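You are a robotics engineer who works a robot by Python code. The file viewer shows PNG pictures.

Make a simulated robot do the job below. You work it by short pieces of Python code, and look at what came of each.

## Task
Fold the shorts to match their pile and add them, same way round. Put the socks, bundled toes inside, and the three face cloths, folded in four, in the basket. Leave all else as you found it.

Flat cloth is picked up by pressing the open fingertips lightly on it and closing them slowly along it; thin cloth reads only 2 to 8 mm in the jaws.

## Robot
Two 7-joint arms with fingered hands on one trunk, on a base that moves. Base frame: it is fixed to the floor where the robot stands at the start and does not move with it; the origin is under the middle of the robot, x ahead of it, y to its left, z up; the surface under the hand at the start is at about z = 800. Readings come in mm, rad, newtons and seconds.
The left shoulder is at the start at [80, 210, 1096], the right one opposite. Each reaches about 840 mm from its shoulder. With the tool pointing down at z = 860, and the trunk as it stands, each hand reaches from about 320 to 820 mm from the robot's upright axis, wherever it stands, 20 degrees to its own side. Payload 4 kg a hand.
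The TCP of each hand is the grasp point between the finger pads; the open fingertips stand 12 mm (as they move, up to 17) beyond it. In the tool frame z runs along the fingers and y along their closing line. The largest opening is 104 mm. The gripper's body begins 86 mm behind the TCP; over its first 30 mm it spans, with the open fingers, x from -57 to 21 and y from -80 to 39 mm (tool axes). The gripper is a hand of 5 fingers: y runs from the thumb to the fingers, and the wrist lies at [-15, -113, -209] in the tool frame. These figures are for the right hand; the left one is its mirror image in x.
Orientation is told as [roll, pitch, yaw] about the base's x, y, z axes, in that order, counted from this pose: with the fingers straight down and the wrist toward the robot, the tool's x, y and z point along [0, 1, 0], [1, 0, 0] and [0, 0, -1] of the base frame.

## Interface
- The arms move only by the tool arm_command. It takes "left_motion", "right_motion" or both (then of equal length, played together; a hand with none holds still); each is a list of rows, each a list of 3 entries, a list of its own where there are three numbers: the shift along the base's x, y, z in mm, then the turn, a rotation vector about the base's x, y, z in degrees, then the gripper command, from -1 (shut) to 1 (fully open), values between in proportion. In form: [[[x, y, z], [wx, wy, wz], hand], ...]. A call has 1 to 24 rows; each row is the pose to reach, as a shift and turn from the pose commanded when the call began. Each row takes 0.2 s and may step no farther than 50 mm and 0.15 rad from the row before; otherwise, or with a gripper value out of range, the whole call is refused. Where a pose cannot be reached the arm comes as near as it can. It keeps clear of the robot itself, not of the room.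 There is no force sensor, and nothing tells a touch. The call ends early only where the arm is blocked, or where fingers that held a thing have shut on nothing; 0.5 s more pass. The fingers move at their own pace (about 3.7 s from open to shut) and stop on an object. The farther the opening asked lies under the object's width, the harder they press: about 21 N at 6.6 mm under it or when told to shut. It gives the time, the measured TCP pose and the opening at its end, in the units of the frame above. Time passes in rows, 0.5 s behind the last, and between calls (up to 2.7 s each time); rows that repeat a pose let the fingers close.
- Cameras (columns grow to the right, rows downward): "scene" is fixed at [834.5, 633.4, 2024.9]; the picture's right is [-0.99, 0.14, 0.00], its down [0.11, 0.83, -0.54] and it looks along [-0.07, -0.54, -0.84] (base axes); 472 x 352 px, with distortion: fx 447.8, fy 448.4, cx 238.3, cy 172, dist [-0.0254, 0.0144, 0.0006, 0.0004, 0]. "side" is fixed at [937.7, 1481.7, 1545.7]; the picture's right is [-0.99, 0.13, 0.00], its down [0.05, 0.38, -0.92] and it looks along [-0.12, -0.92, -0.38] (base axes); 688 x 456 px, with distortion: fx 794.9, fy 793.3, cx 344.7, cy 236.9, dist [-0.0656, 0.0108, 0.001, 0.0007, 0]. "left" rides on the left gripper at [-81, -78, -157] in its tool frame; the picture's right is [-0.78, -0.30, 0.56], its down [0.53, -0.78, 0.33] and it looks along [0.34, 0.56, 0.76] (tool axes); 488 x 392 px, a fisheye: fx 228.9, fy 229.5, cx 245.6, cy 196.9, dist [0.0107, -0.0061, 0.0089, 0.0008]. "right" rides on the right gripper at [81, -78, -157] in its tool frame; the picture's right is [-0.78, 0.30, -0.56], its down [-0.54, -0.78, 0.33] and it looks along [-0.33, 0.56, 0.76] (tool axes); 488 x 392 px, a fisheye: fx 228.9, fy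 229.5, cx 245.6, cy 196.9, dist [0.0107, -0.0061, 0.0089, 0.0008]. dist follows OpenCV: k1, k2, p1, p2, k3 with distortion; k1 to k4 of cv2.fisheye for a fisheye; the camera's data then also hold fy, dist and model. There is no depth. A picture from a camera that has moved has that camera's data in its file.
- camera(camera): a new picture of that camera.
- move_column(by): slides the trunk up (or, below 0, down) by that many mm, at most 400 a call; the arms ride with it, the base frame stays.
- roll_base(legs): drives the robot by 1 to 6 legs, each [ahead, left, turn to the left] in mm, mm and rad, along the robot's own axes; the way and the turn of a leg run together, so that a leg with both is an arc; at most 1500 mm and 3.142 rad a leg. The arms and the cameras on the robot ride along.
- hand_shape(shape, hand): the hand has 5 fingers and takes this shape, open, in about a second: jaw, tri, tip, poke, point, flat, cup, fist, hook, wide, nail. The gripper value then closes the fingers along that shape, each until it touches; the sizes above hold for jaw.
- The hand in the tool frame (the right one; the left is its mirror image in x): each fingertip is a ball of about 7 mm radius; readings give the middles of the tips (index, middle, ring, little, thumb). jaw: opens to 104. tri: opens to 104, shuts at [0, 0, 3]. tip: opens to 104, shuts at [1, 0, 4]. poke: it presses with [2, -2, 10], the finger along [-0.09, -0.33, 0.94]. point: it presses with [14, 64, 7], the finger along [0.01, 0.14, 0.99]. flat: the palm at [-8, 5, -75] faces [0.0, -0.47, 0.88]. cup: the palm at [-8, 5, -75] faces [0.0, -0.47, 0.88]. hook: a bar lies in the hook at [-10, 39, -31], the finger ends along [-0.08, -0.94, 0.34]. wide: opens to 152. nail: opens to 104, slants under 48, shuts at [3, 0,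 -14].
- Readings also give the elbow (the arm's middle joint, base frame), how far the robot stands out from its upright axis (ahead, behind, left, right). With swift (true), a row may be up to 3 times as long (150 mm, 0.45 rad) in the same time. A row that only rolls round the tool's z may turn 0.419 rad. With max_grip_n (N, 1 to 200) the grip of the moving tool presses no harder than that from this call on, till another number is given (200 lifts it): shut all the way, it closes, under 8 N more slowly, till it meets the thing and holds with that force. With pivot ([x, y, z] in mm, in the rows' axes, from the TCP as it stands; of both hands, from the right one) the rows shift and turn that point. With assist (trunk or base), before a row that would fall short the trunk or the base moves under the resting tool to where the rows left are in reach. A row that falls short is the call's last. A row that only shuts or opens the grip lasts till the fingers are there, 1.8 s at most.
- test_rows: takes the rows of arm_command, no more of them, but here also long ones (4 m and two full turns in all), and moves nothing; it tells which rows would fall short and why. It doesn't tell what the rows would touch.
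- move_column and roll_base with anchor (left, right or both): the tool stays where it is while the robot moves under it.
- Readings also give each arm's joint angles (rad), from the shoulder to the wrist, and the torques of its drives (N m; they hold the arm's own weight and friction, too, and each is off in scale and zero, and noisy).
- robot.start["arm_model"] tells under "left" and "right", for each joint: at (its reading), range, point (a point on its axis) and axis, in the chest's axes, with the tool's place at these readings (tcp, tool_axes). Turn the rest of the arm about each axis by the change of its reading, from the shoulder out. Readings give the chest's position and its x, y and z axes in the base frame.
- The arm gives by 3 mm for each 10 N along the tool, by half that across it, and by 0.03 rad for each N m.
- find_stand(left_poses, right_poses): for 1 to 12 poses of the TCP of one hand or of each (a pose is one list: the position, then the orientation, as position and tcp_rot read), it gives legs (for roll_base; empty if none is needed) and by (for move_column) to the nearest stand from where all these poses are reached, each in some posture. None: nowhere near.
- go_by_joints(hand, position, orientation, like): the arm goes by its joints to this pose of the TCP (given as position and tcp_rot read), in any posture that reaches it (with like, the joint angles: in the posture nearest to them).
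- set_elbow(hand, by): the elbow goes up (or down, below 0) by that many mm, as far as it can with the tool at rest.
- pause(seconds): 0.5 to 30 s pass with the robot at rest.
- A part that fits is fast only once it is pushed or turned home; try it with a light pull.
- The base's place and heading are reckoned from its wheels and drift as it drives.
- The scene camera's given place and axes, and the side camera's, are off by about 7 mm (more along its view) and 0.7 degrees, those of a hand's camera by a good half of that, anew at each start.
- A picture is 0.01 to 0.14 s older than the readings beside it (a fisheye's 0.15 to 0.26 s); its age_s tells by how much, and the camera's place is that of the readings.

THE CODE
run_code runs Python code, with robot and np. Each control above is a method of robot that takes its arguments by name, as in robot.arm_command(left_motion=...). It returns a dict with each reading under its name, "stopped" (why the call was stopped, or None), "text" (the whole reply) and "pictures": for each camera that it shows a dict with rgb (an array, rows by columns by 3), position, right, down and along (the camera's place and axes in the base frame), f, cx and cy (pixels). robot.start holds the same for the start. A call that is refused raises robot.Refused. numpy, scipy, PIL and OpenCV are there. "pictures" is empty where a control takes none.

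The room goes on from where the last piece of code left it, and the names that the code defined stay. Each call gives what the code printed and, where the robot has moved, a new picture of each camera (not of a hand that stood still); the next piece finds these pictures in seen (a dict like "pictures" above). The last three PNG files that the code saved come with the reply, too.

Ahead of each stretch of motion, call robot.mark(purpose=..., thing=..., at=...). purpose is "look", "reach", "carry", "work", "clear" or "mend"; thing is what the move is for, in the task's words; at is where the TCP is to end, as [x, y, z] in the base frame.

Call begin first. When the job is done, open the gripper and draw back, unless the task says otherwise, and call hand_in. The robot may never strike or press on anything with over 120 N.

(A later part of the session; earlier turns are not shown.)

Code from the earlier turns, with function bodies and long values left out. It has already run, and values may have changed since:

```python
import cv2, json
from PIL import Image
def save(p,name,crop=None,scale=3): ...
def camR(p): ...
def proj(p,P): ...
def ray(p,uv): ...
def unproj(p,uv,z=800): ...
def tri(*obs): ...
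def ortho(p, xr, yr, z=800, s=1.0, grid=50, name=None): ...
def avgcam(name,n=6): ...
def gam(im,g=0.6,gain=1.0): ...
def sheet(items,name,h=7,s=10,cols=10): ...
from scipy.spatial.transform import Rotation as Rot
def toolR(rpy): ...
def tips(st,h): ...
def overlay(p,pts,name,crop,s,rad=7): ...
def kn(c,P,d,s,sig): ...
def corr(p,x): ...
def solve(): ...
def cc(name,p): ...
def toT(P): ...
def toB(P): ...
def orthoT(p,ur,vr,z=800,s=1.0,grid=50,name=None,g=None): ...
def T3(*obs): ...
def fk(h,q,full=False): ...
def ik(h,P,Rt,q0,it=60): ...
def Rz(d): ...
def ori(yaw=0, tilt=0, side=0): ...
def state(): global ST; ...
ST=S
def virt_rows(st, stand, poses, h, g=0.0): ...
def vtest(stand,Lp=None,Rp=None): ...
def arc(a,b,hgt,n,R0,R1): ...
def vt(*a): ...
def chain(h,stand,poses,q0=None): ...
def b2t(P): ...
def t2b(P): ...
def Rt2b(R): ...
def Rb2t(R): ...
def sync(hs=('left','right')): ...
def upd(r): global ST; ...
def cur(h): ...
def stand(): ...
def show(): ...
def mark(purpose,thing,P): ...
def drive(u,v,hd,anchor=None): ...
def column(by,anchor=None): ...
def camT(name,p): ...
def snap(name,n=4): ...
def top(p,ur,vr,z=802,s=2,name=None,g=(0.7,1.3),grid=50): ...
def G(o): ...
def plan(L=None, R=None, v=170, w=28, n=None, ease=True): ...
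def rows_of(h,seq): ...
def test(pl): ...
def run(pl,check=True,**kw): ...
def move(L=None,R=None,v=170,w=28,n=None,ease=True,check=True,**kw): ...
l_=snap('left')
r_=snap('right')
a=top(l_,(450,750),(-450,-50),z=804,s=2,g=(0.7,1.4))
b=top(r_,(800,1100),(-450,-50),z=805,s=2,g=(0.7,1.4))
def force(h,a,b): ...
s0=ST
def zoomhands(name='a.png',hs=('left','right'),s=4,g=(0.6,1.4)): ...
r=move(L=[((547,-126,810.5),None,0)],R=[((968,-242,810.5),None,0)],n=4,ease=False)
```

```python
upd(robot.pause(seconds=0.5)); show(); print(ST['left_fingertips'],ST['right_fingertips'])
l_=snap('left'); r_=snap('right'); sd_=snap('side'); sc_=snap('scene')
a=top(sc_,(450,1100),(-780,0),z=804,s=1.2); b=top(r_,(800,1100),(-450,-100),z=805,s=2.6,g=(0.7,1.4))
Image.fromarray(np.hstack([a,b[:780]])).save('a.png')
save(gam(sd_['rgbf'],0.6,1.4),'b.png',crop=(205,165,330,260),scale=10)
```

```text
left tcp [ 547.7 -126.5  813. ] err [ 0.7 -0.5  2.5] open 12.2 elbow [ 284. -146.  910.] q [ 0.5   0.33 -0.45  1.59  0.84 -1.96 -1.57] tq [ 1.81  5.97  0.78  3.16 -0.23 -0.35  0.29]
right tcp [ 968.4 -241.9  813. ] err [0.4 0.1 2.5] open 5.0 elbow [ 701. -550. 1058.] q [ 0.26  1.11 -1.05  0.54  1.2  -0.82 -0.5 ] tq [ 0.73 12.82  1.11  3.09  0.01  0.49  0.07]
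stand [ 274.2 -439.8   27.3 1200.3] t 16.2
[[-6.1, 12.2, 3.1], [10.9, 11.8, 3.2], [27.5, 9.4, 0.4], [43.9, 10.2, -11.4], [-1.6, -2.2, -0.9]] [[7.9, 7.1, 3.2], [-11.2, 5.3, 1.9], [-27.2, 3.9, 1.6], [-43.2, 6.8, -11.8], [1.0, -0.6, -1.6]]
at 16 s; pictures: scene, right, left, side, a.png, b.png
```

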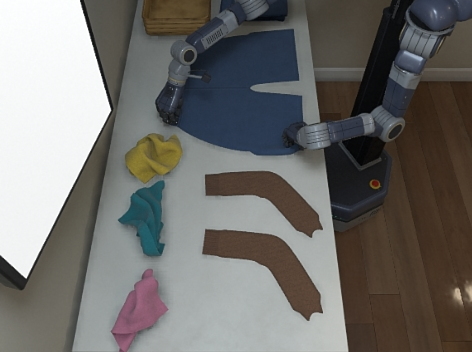

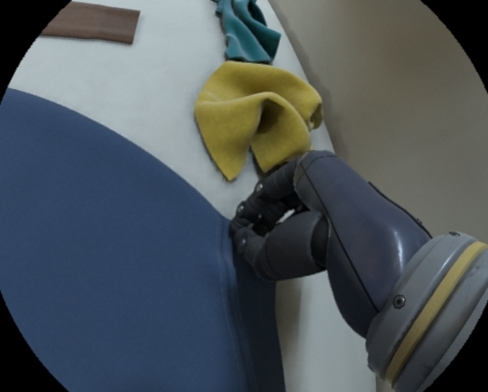

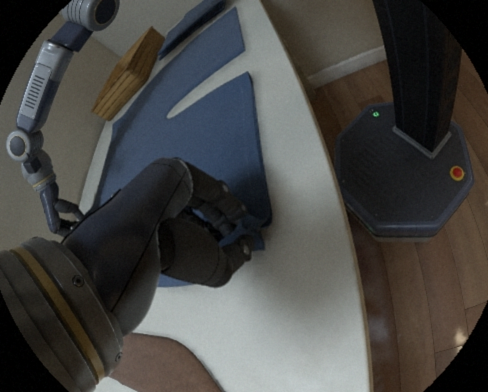

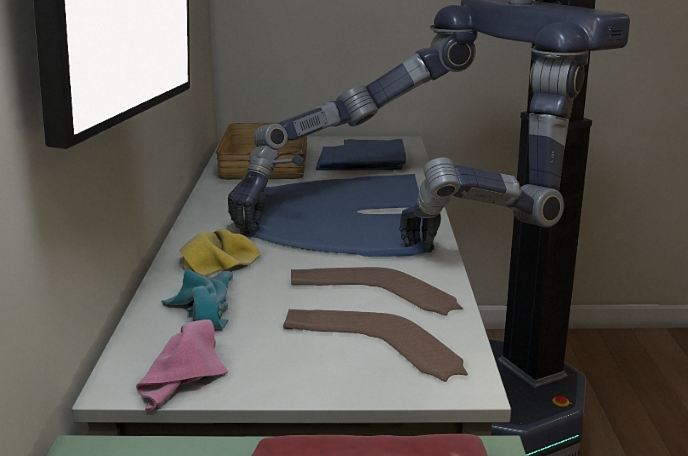

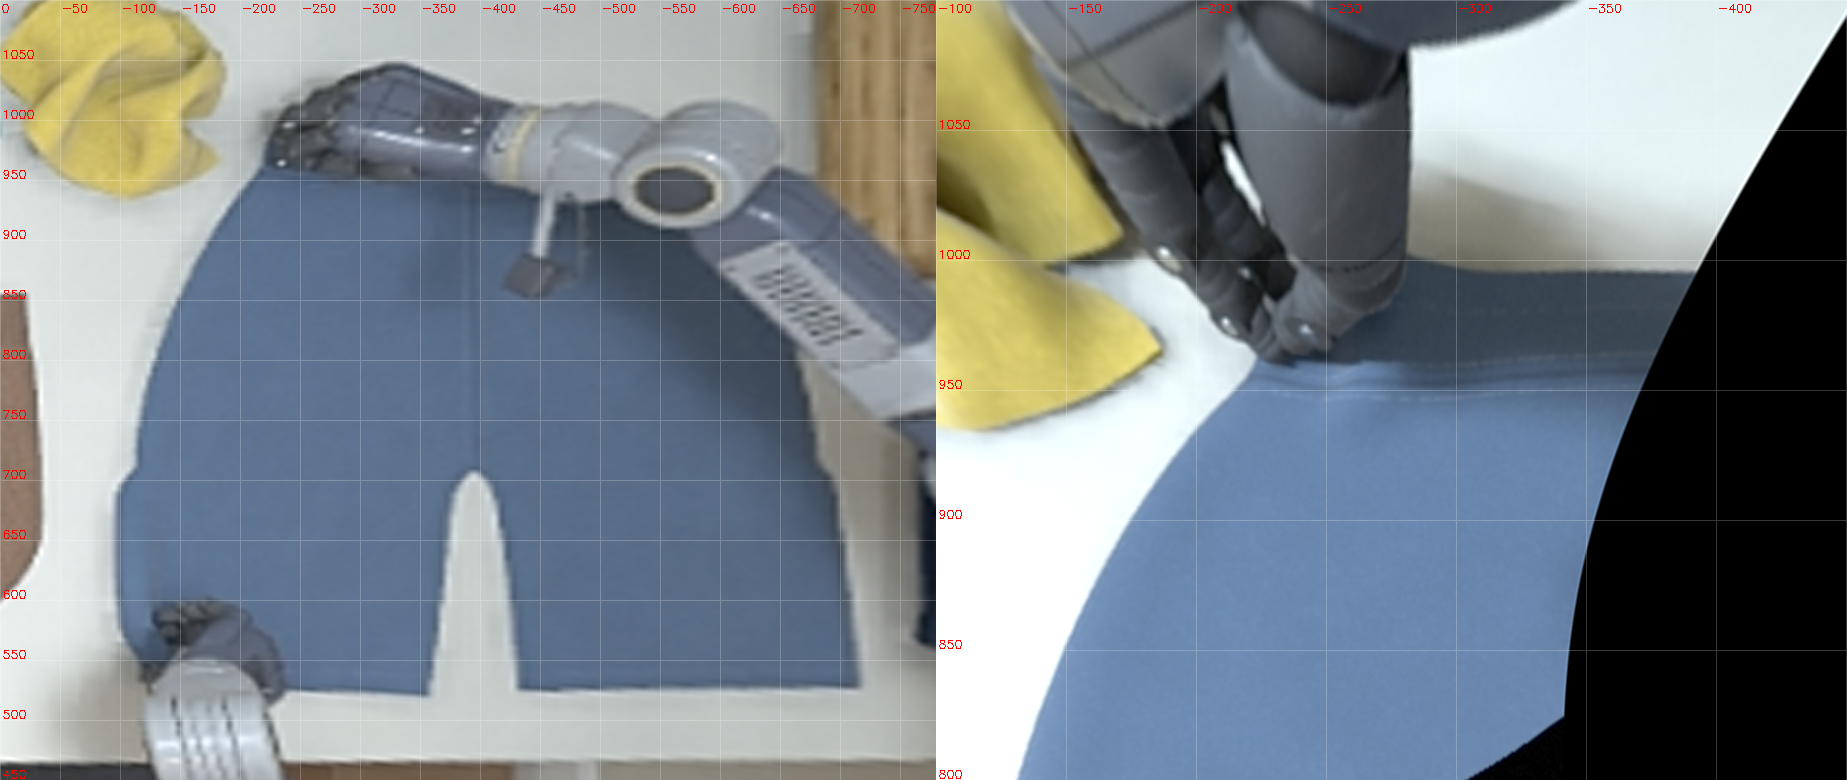

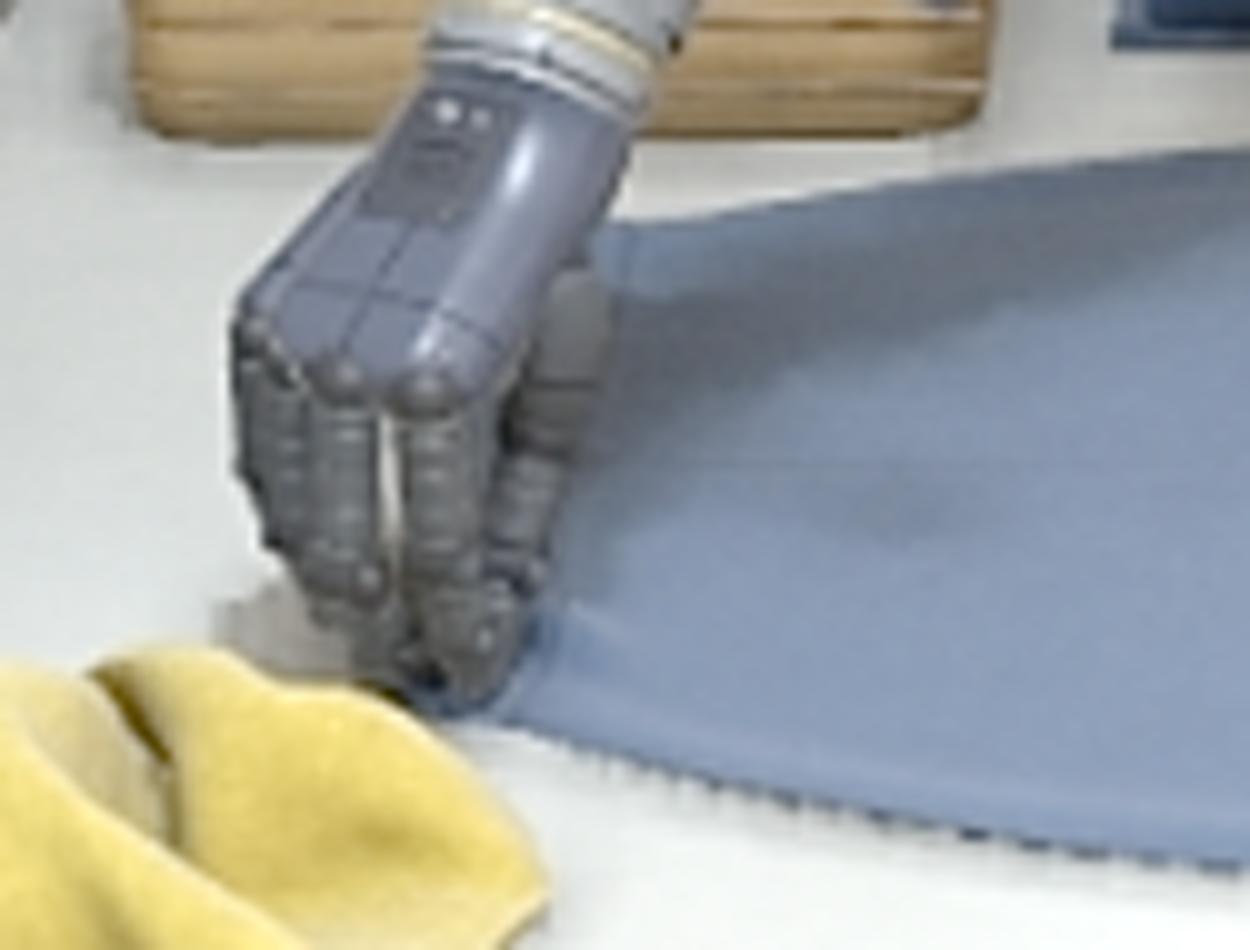

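```python
r=move(R=[((968,-247,836),)],v=60); show(); print(ST['right_fingertips'])
r_=snap('right'); sd_=snap('side')
a=cv2.resize(gam(r_['rgbf'],.6,1.4)[140:340,150:340],None,fx=4,fy=4,interpolation=cv2.INTER_CUBIC)
b=cv2.resize(gam(sd_['rgbf'],.6,1.4)[170:250,210:300],None,fx=10,fy=10,interpolation=cv2.INTER_CUBIC)
Image.fromarray(np.hstack([a,b])).save('a.png')
```

```text
STOPPED stopped in row 4 (right hand): the held thing left the tool; the commanded pose is now the measured one
time_s: 18.1
left_position: [523.8, -199.8, 814.2]
left_tcp_rot: [0.002, -0.005, -1.449]
left_opening: 6.6
left_shape: jaw
left_fingertips: [[-6.1, 11.8, 4.3], [12.4, 11.7, 3.8], [27.9, 6.6, 0.5], [43.1, 6.4, -12.5], [-0.3, -3.6, 0.4]]
left_joint angles: [0.504, 0.326, -0.449, 1.6, 0.84, -1.97, -1.566]
left_joint torques: [1.89, 6.34, 0.72, 4.17, 0.16, -0.01, 0.25]
left_elbow: [261.0, -183.0, 910.0]
right_position: [924.8, -376.7, 836.4]
right_tcp_rot: [0.003, 0.002, 0.909]
right_opening: 0.0
right_shape: jaw
right_fingertips: [[7.4, 4.8, 5.9], [-10.8, 3.5, 2.3], [-27.2, 3.9, 1.6], [-42.8, 4.6, -11.9], [-0.6, 0.4, 2.1]]
right_joint angles: [0.307, 1.124, -1.059, 0.63, 1.171, -0.881, -0.44]
right_joint torques: [0.53, 15.35, 2.58, 3.96, 0.27, 0.84, 0.13]
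right_elbow: [622.0, -653.0, 1062.0]
right joints allow a turn about the tool's z of: [1.571, -0.349]
trunk travel left (down, up): [-575.0, 265.0]
robot x, y, heading: [210.8, -472.9, 0.342]
stands out: [760.0, 270.0, 320.0, 380.0]
chest position: [212.7, -471.6, 1200.1]
chest axes: [[0.9429, 0.333, -0.0029], [-0.333, 0.9429, 0.0003], [0.0028, 0.0007, 1.0]]
stopped in row 4 (right hand): the held thing left the tool; the commanded pose is now the measured one
Traceback (most recent call last):
  File "code19", line 2, in <module>
    r=move(R=[((968,-247,836),)],v=60); show(); print(ST['right_fingertips'])
  File "code13", line 51, in move
    def move(L=None,R=None,v=170,w=28,n=None,ease=True,check=True,**kw): return run(plan(L,R,v,w,n,ease),check,**kw)
                                                                                ~~~^^^^^^^^^^^^^^^^^^^^^^^^^^^^^^^^^
  File "code13", line 49, in run
    print(r['text']); sync(list(pl)); raise RuntimeError('stopped')
                                      ^^^^^^^^^^^^^^^^^^^^^^^^^^^^^
RuntimeError: stopped
at 18 s; pictures: scene, right, left, side
```

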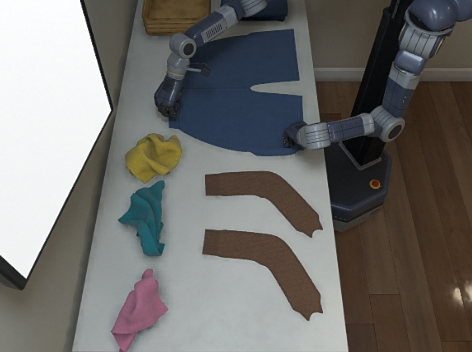

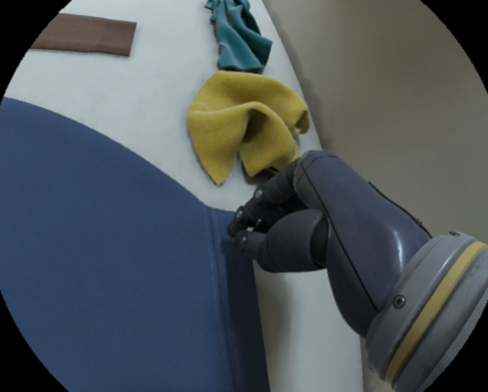

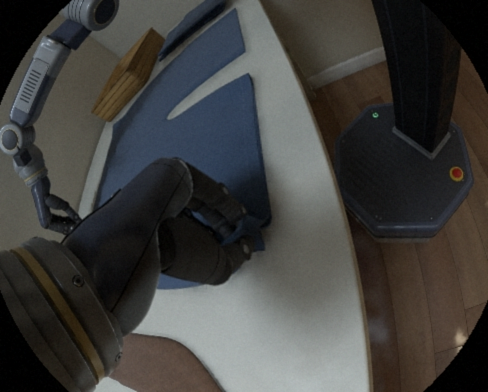

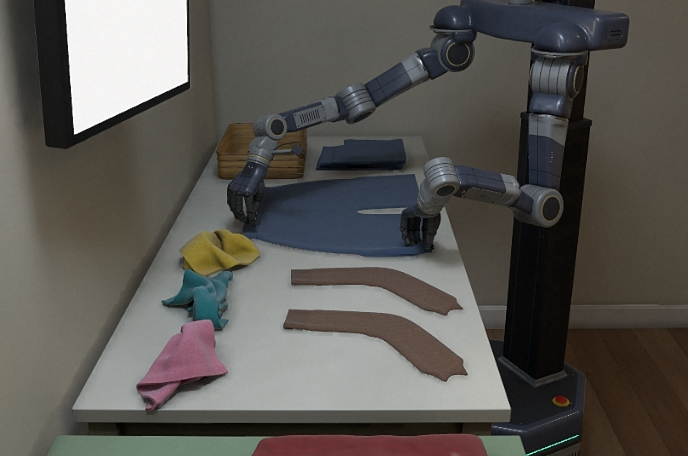

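```python
sync()
r_=snap('right'); sc_=snap('scene')
a=top(sc_,(450,1100),(-780,0),z=804,s=1.2); b=top(r_,(800,1100),(-450,-100),z=805,s=2.6,g=(0.7,1.4))
Image.fromarray(np.hstack([a,b[:780]])).save('a.png')
```

```text
at 18 s; pictures: a.png
```

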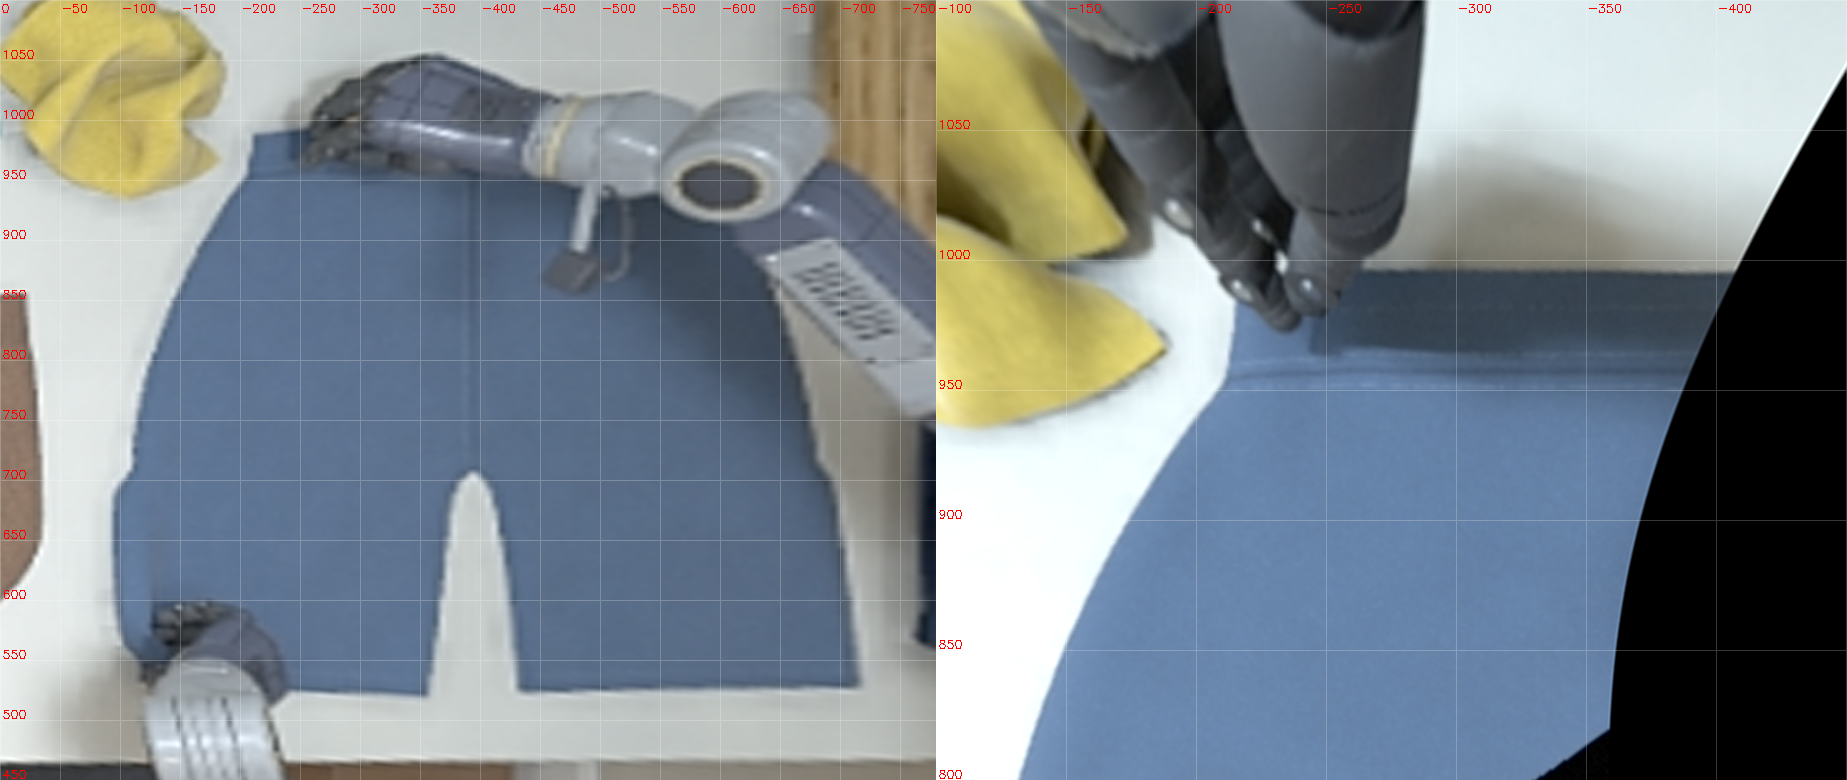

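```python
def grip(L=None,R=None,n=1,**kw):
    pl={}
    for h,o in(('left',L),('right',R)):
        if o is not None: P,Rm=cur(h); pl[h]=[(P,Rm,G(o))]*n
    return run(pl,check=False,**kw)
mark('mend','shorts',(961,-250,810))
s0=ST
pl=plan(R=[((962,-250,830),ori(65,3),62),((961,-250,809.5),)],v=14,w=5)
pl['right']=[(P,R,G(62)) for P,R,g in pl['right']]
print(len(pl['right']))
run(pl); show(); print(force('right',s0,ST),ST['right_fingertips'],tips(ST,'right')[:,2]-7)
```

```text
15
left tcp [ 546.9 -126.8  814.2] err [-0.2 -0.1  0. ] open 6.3 elbow [ 284. -146.  911.] q [ 0.5   0.33 -0.45  1.6   0.84 -1.97 -1.57] tq [ 1.64  7.12  0.69  3.85  0.25 -0.28  0.32]
right tcp [ 961.3 -249.9  814.8] err [0.3 0.1 5.3] open 62.4 elbow [ 697. -568. 1045.] q [ 0.32  1.06 -1.02  0.62  1.23 -0.84 -0.62] tq [-0.43 10.29  0.4   2.09  0.    0.21  0.07]
stand [ 274.2 -439.8   27.3 1200.4] t 21.8
[-0.81 -1.69  9.17] [[5.3, 37.7, 4.0], [-11.1, 37.4, 3.0], [-27.5, 39.3, 0.4], [-42.9, 41.3, -11.8], [-1.3, -39.4, 3.3]] [805.58 806.56 809.25 821.53 802.65]
at 22 s; pictures: scene, right, side
```

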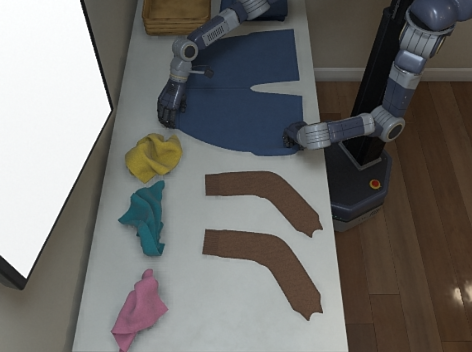

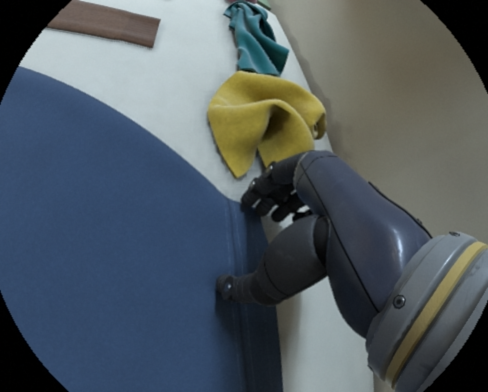

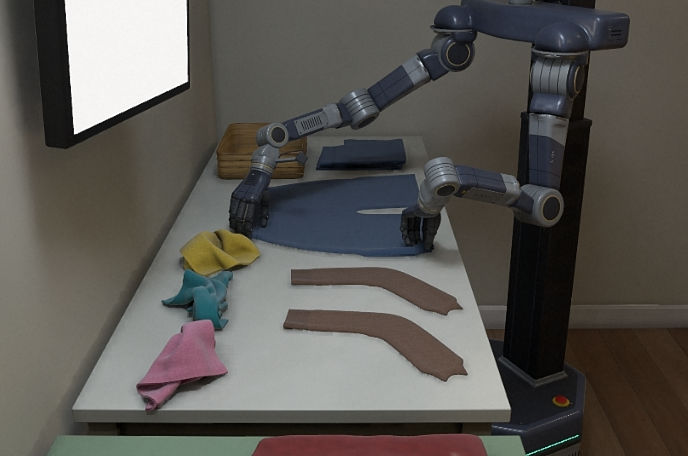

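```python
P=np.array([961,-250,809.5])
pl={'right':[(P,ori(65,1.0),G(62)),(P,ori(65,1.0),G(62))]+[(P,ori(65,1.0),G(o)) for o in (40,20,0,0,0)]}
run(pl,check=False); show(); print(ST['right_fingertips'],tips(ST,'right')[:,2]-7); zoomhands()
```

```text
left tcp [ 547.  -126.7  814.2] err [-0.1 -0.   0. ] open 6.3 elbow [ 284. -146.  910.] q [ 0.5   0.33 -0.45  1.6   0.84 -1.97 -1.57] tq [ 1.6   6.74  0.73  4.2   0.29 -0.14  0.29]
right tcp [ 961.5 -249.8  812.2] err [0.5 0.2 2.7] open 15.2 elbow [ 698. -561. 1049.] q [ 0.3   1.07 -1.02  0.59  1.23 -0.85 -0.63] tq [ 0.11 13.14  1.67  3.25  0.2   0.34  0.09]
stand [ 274.2 -439.8   27.3 1200.3] t 24.3
[[6.1, 13.2, 3.2], [-9.8, 15.0, 3.5], [-26.5, 9.6, 0.3], [-43.4, 12.1, -12.5], [3.0, -3.2, -0.3]] [802.29 802.08 805.2  818.11 805.42]
at 24 s; pictures: scene, right, side, a.png
```

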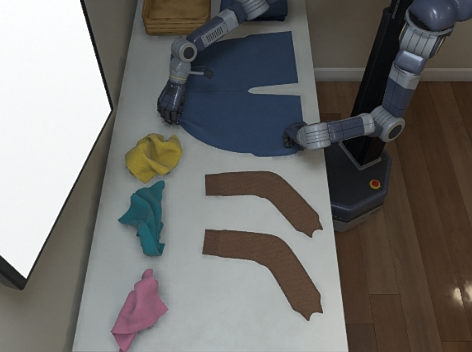

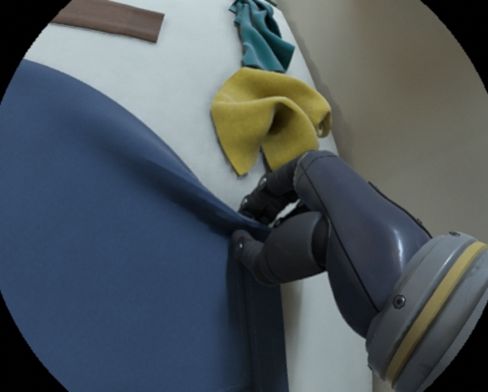

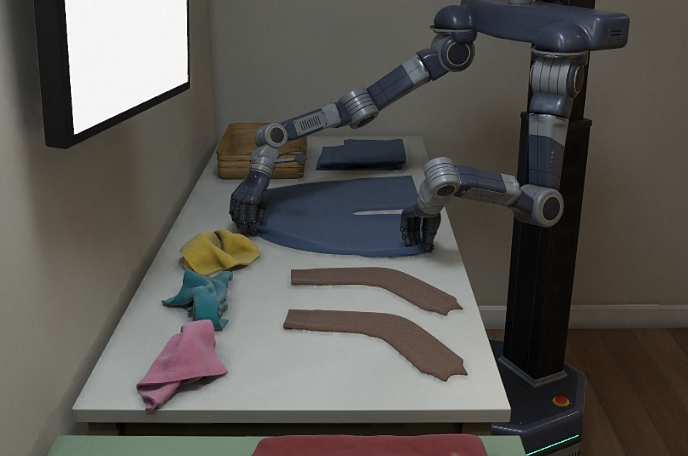

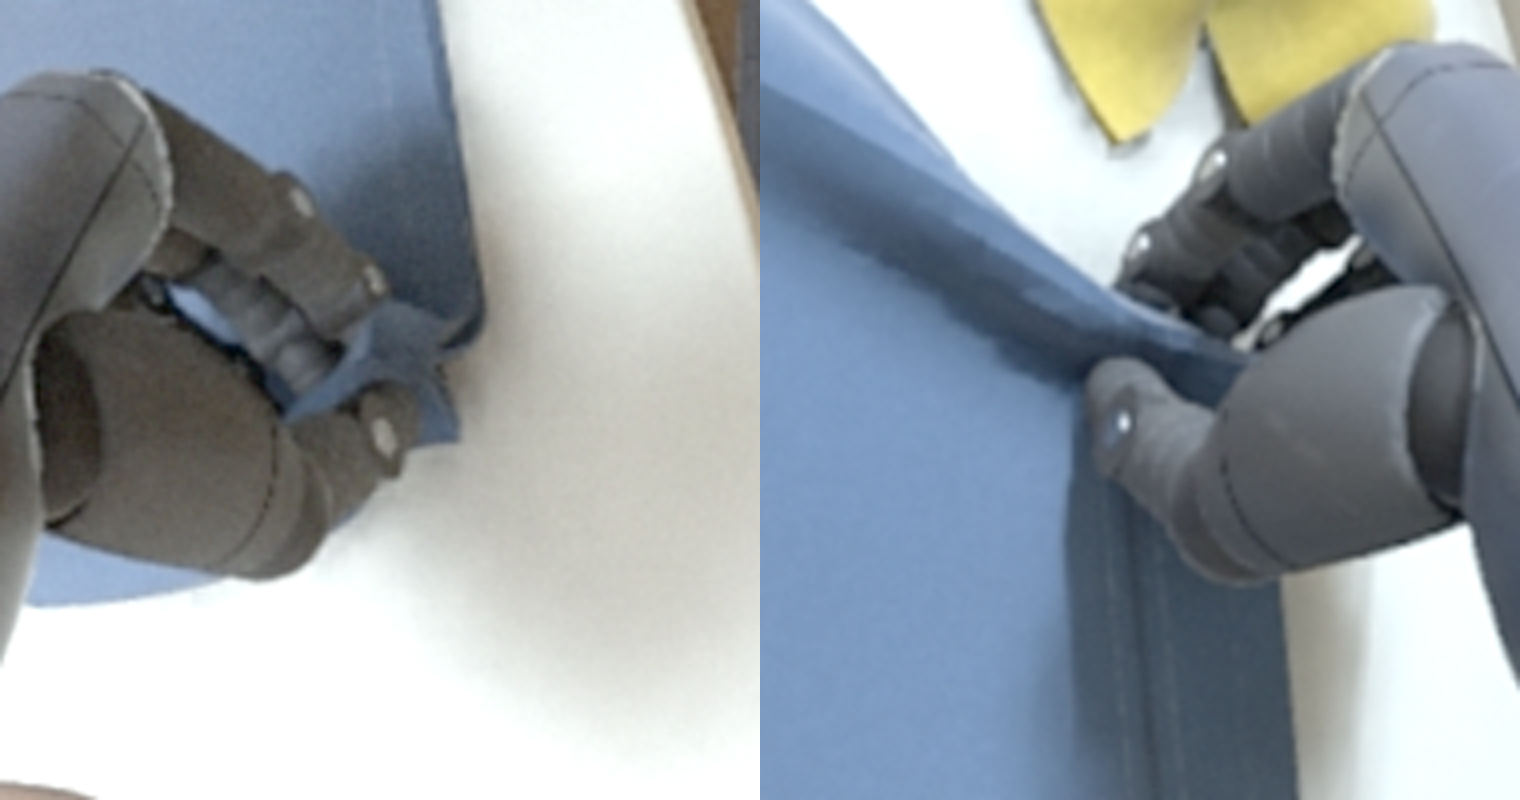

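```python
sc_=snap('scene'); sd_=snap('side')
top(sc_,(450,1100),(-780,0),z=804,s=1.7,name='a.png');top(sd_,(450,1100),(-780,0),z=804,s=1.7,name='b.png');
```

```text
at 24 s; pictures: a.png, b.png
```

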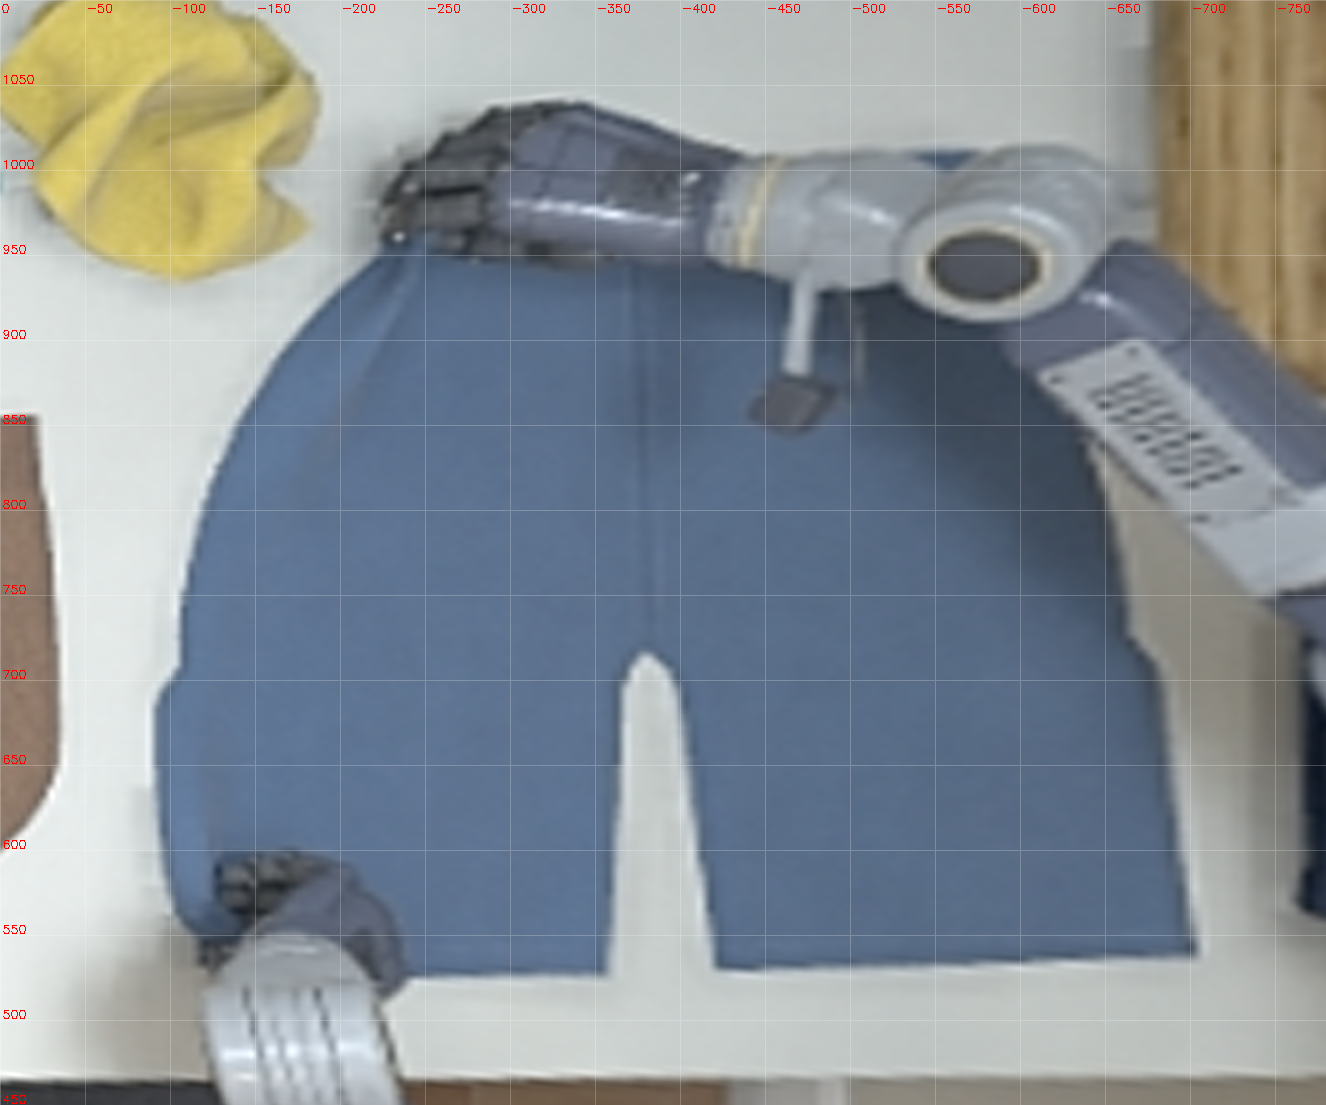

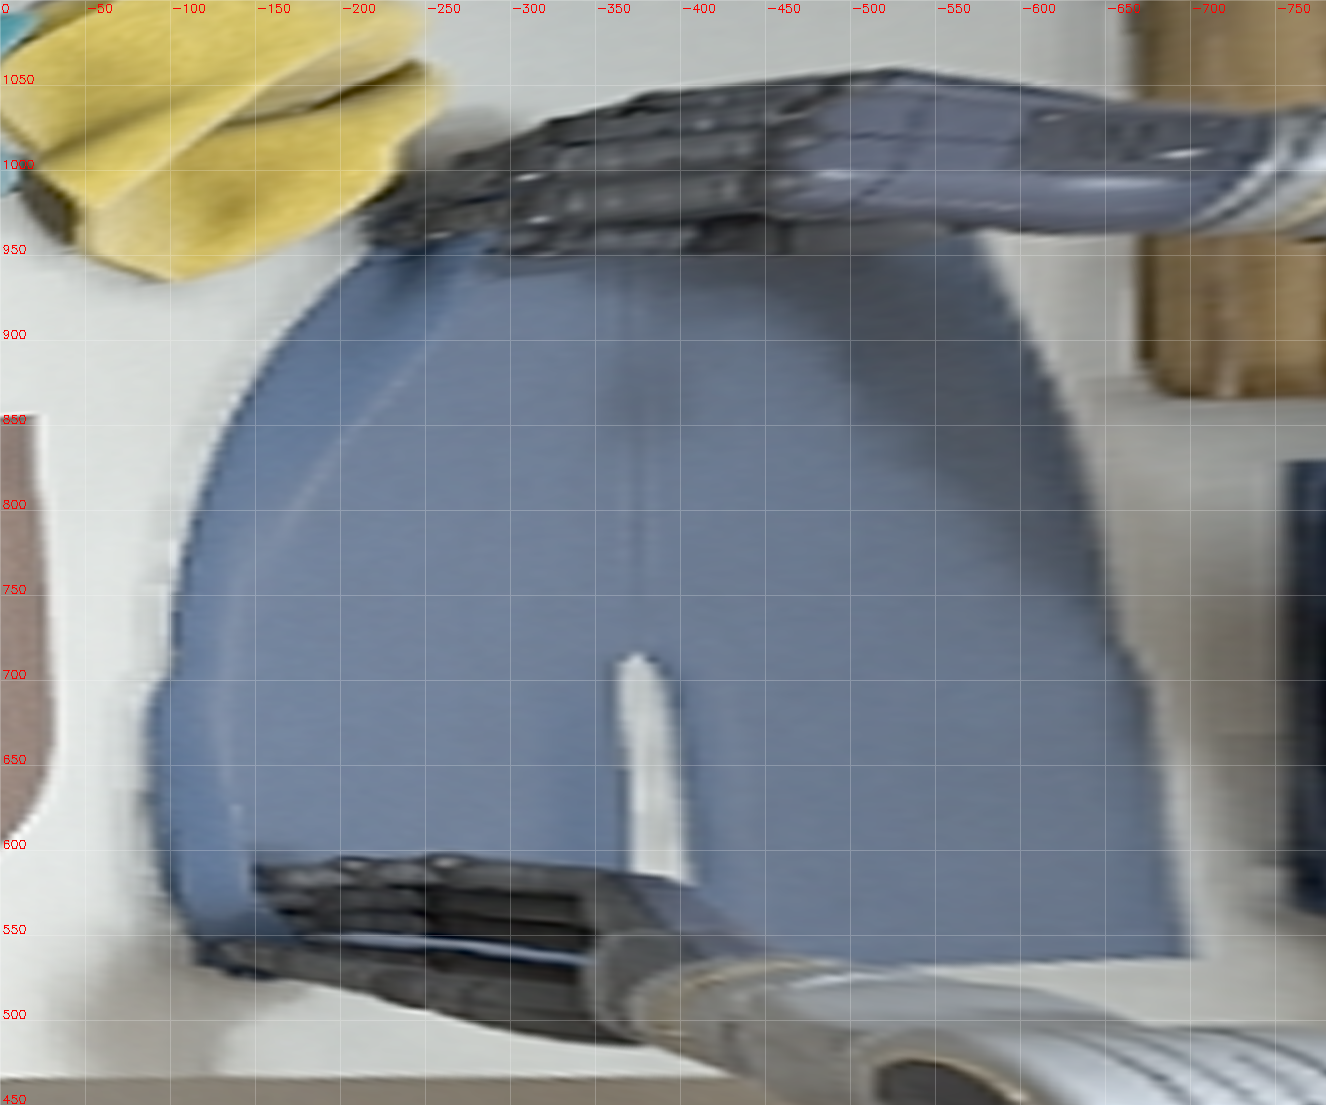

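```python
def foldarc(P0,P1,hf,ths,R0,R1):
    P0=np.array(P0,float);P1=np.array(P1,float); r=np.linalg.norm((P1-P0)[:2])/2; out=[]
    for th in ths:
        t=(1-np.cos(np.radians(th)))/2; P=P0*(1-t)+P1*t; P[2]+=hf*r*np.sin(np.radians(th))
        out.append((P,Rot.from_rotvec(th/180*Rot.from_matrix(R1@R0.T).as_rotvec()).as_matrix()@R0))
    return out
ths=[20,40,60,80,100,120,140,158]
Lw=foldarc((547,-130,813),(567,-642,823),0.9,ths,ori(-75),ori(-85))
Rw=foldarc((961,-253,813),(970,-488,823),0.88,ths,ori(65,1),ori(80))
pl=plan(L=Lw,R=Rw,v=170); print(len(pl['left']),test(pl))
mark('work','shorts',(567,-642,823))
run(pl); show()
sc_=snap('scene'); sd_=snap('side')
save(gam(sd_['rgbf'],0.6,1.4),'a.png',crop=(220,110,470,270),scale=5)
top(sc_,(450,1100),(-850,-100),z=804,s=1.5,name='b.png');
```

```text
21 every row is in reach
left tcp [ 567.  -623.3  907.8] err [ 0.7  0.1 -1.2] open 6.3 elbow [ 506. -223. 1047.] q [-0.58  1.06 -1.21  1.37  1.07 -1.14 -0.16] tq [ 1.53 11.69  4.94  3.76  0.18  0.89  0.35]
right tcp [ 969.7 -480.5  860.7] err [ 0.  -1.1 -0.7] open 8.2 elbow [ 675. -698. 1048.] q [ 0.84  1.07 -0.99  0.83  1.41 -1.3  -1.14] tq [ 0.16 14.59  3.82  3.86  0.81  0.71  0.13]
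stand [ 274.2 -439.8   27.4 1200.3] t 29.1
at 30 s; pictures: scene, right, left, side, a.png, b.png
```

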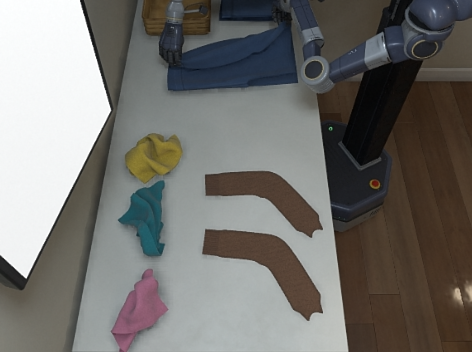

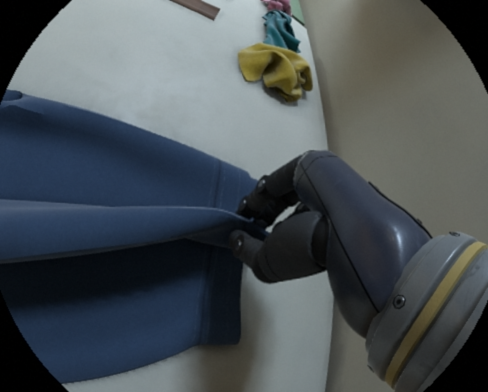

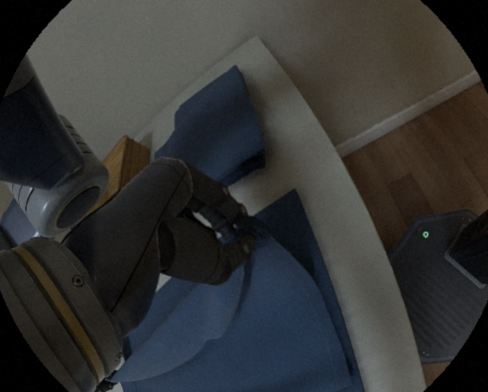

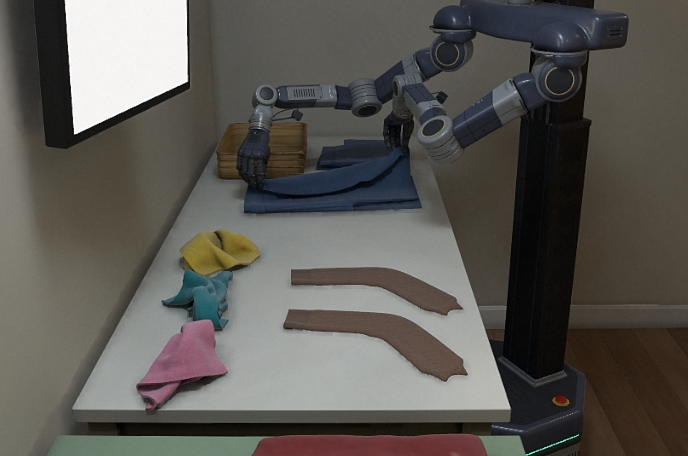

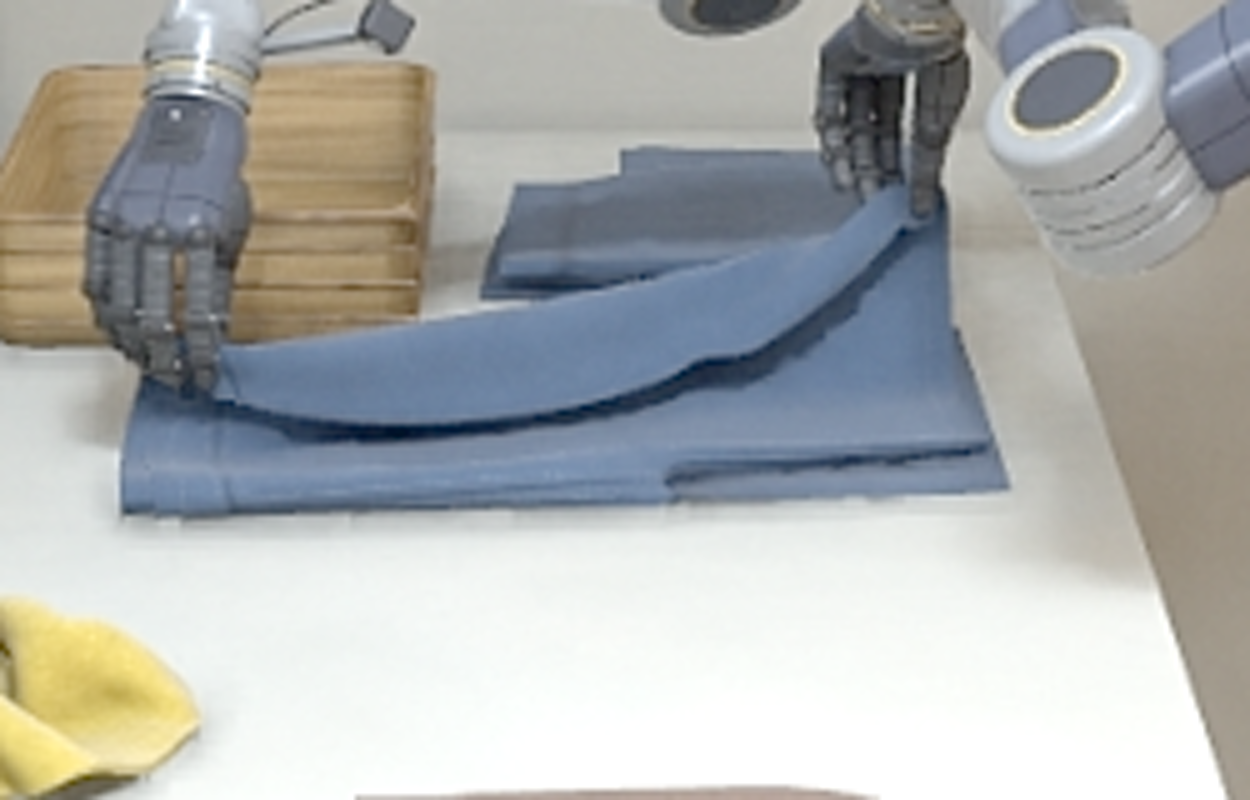

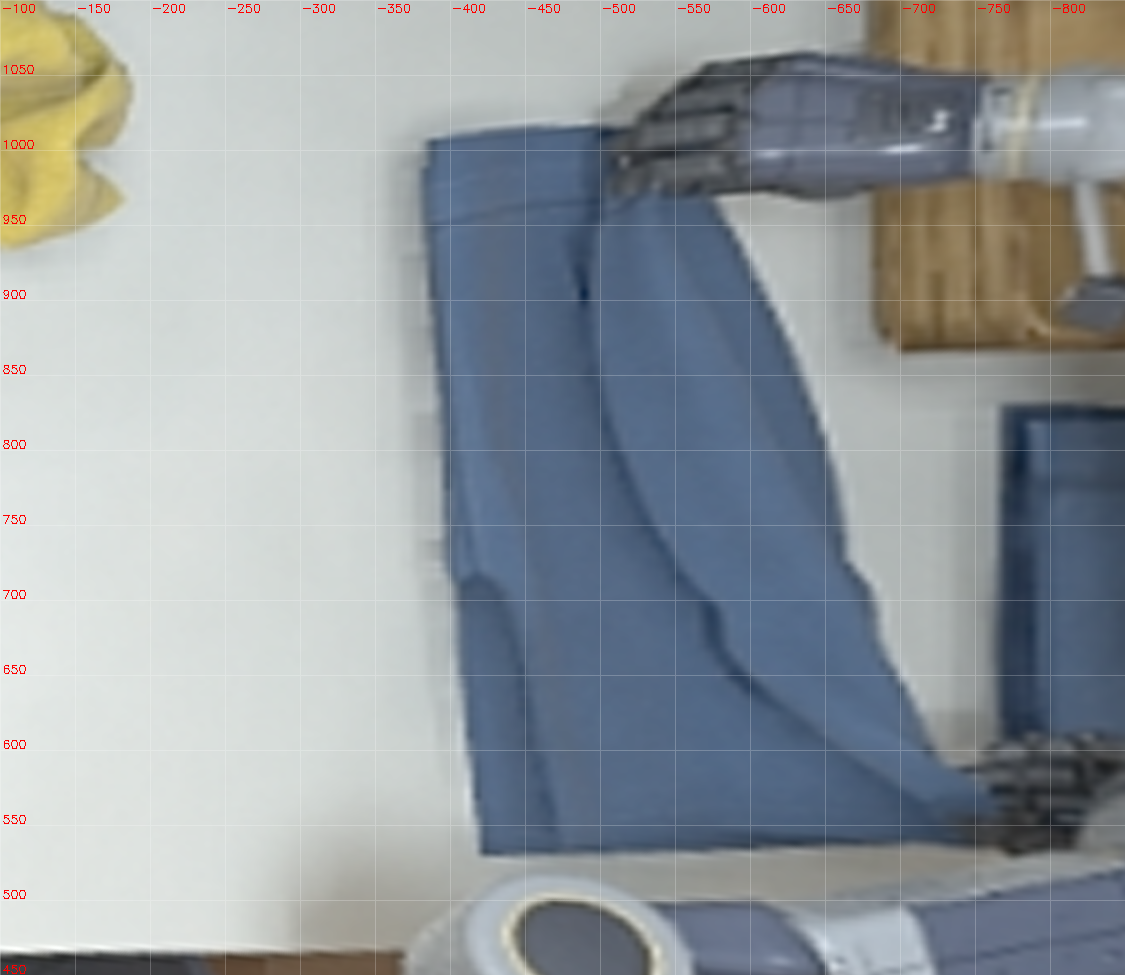

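```python
mark('work','shorts',(562,-572,915))
move(L=[((562,-568,918),)],R=[((968,-461,867),)],v=90); show()
def look2(ur=(450,1100),vr=(-850,-100),crop=(220,110,470,270),z=806,s=1.5,ss=5):
    global sc_,sd_
    sc_=snap('scene'); sd_=snap('side')
    save(gam(sd_['rgbf'],0.6,1.4),'a.png',crop=crop,scale=ss)
    top(sc_,ur,vr,z=z,s=s,name='b.png',g=(0.7,1.5))
look2()
```

```text
left tcp [ 562.6 -568.3  917.3] err [ 0.6 -0.3 -0.7] open 6.3 elbow [ 495. -176. 1033.] q [-0.39  1.   -1.22  1.55  1.08 -1.22 -0.18] tq [ 0.84 11.45  4.51  3.16  0.23  0.68  0.32]
right tcp [ 967.7 -461.5  866.2] err [-0.3 -0.5 -0.8] open 8.2 elbow [ 678. -691. 1048.] q [ 0.81  1.08 -0.99  0.85  1.39 -1.29 -1.09] tq [ 0.34 13.79  3.49  4.13  0.9   0.65  0.06]
stand [ 274.2 -439.8   27.3 1200.3] t 30.9
at 31 s; pictures: scene, right, left, side, a.png, b.png
```

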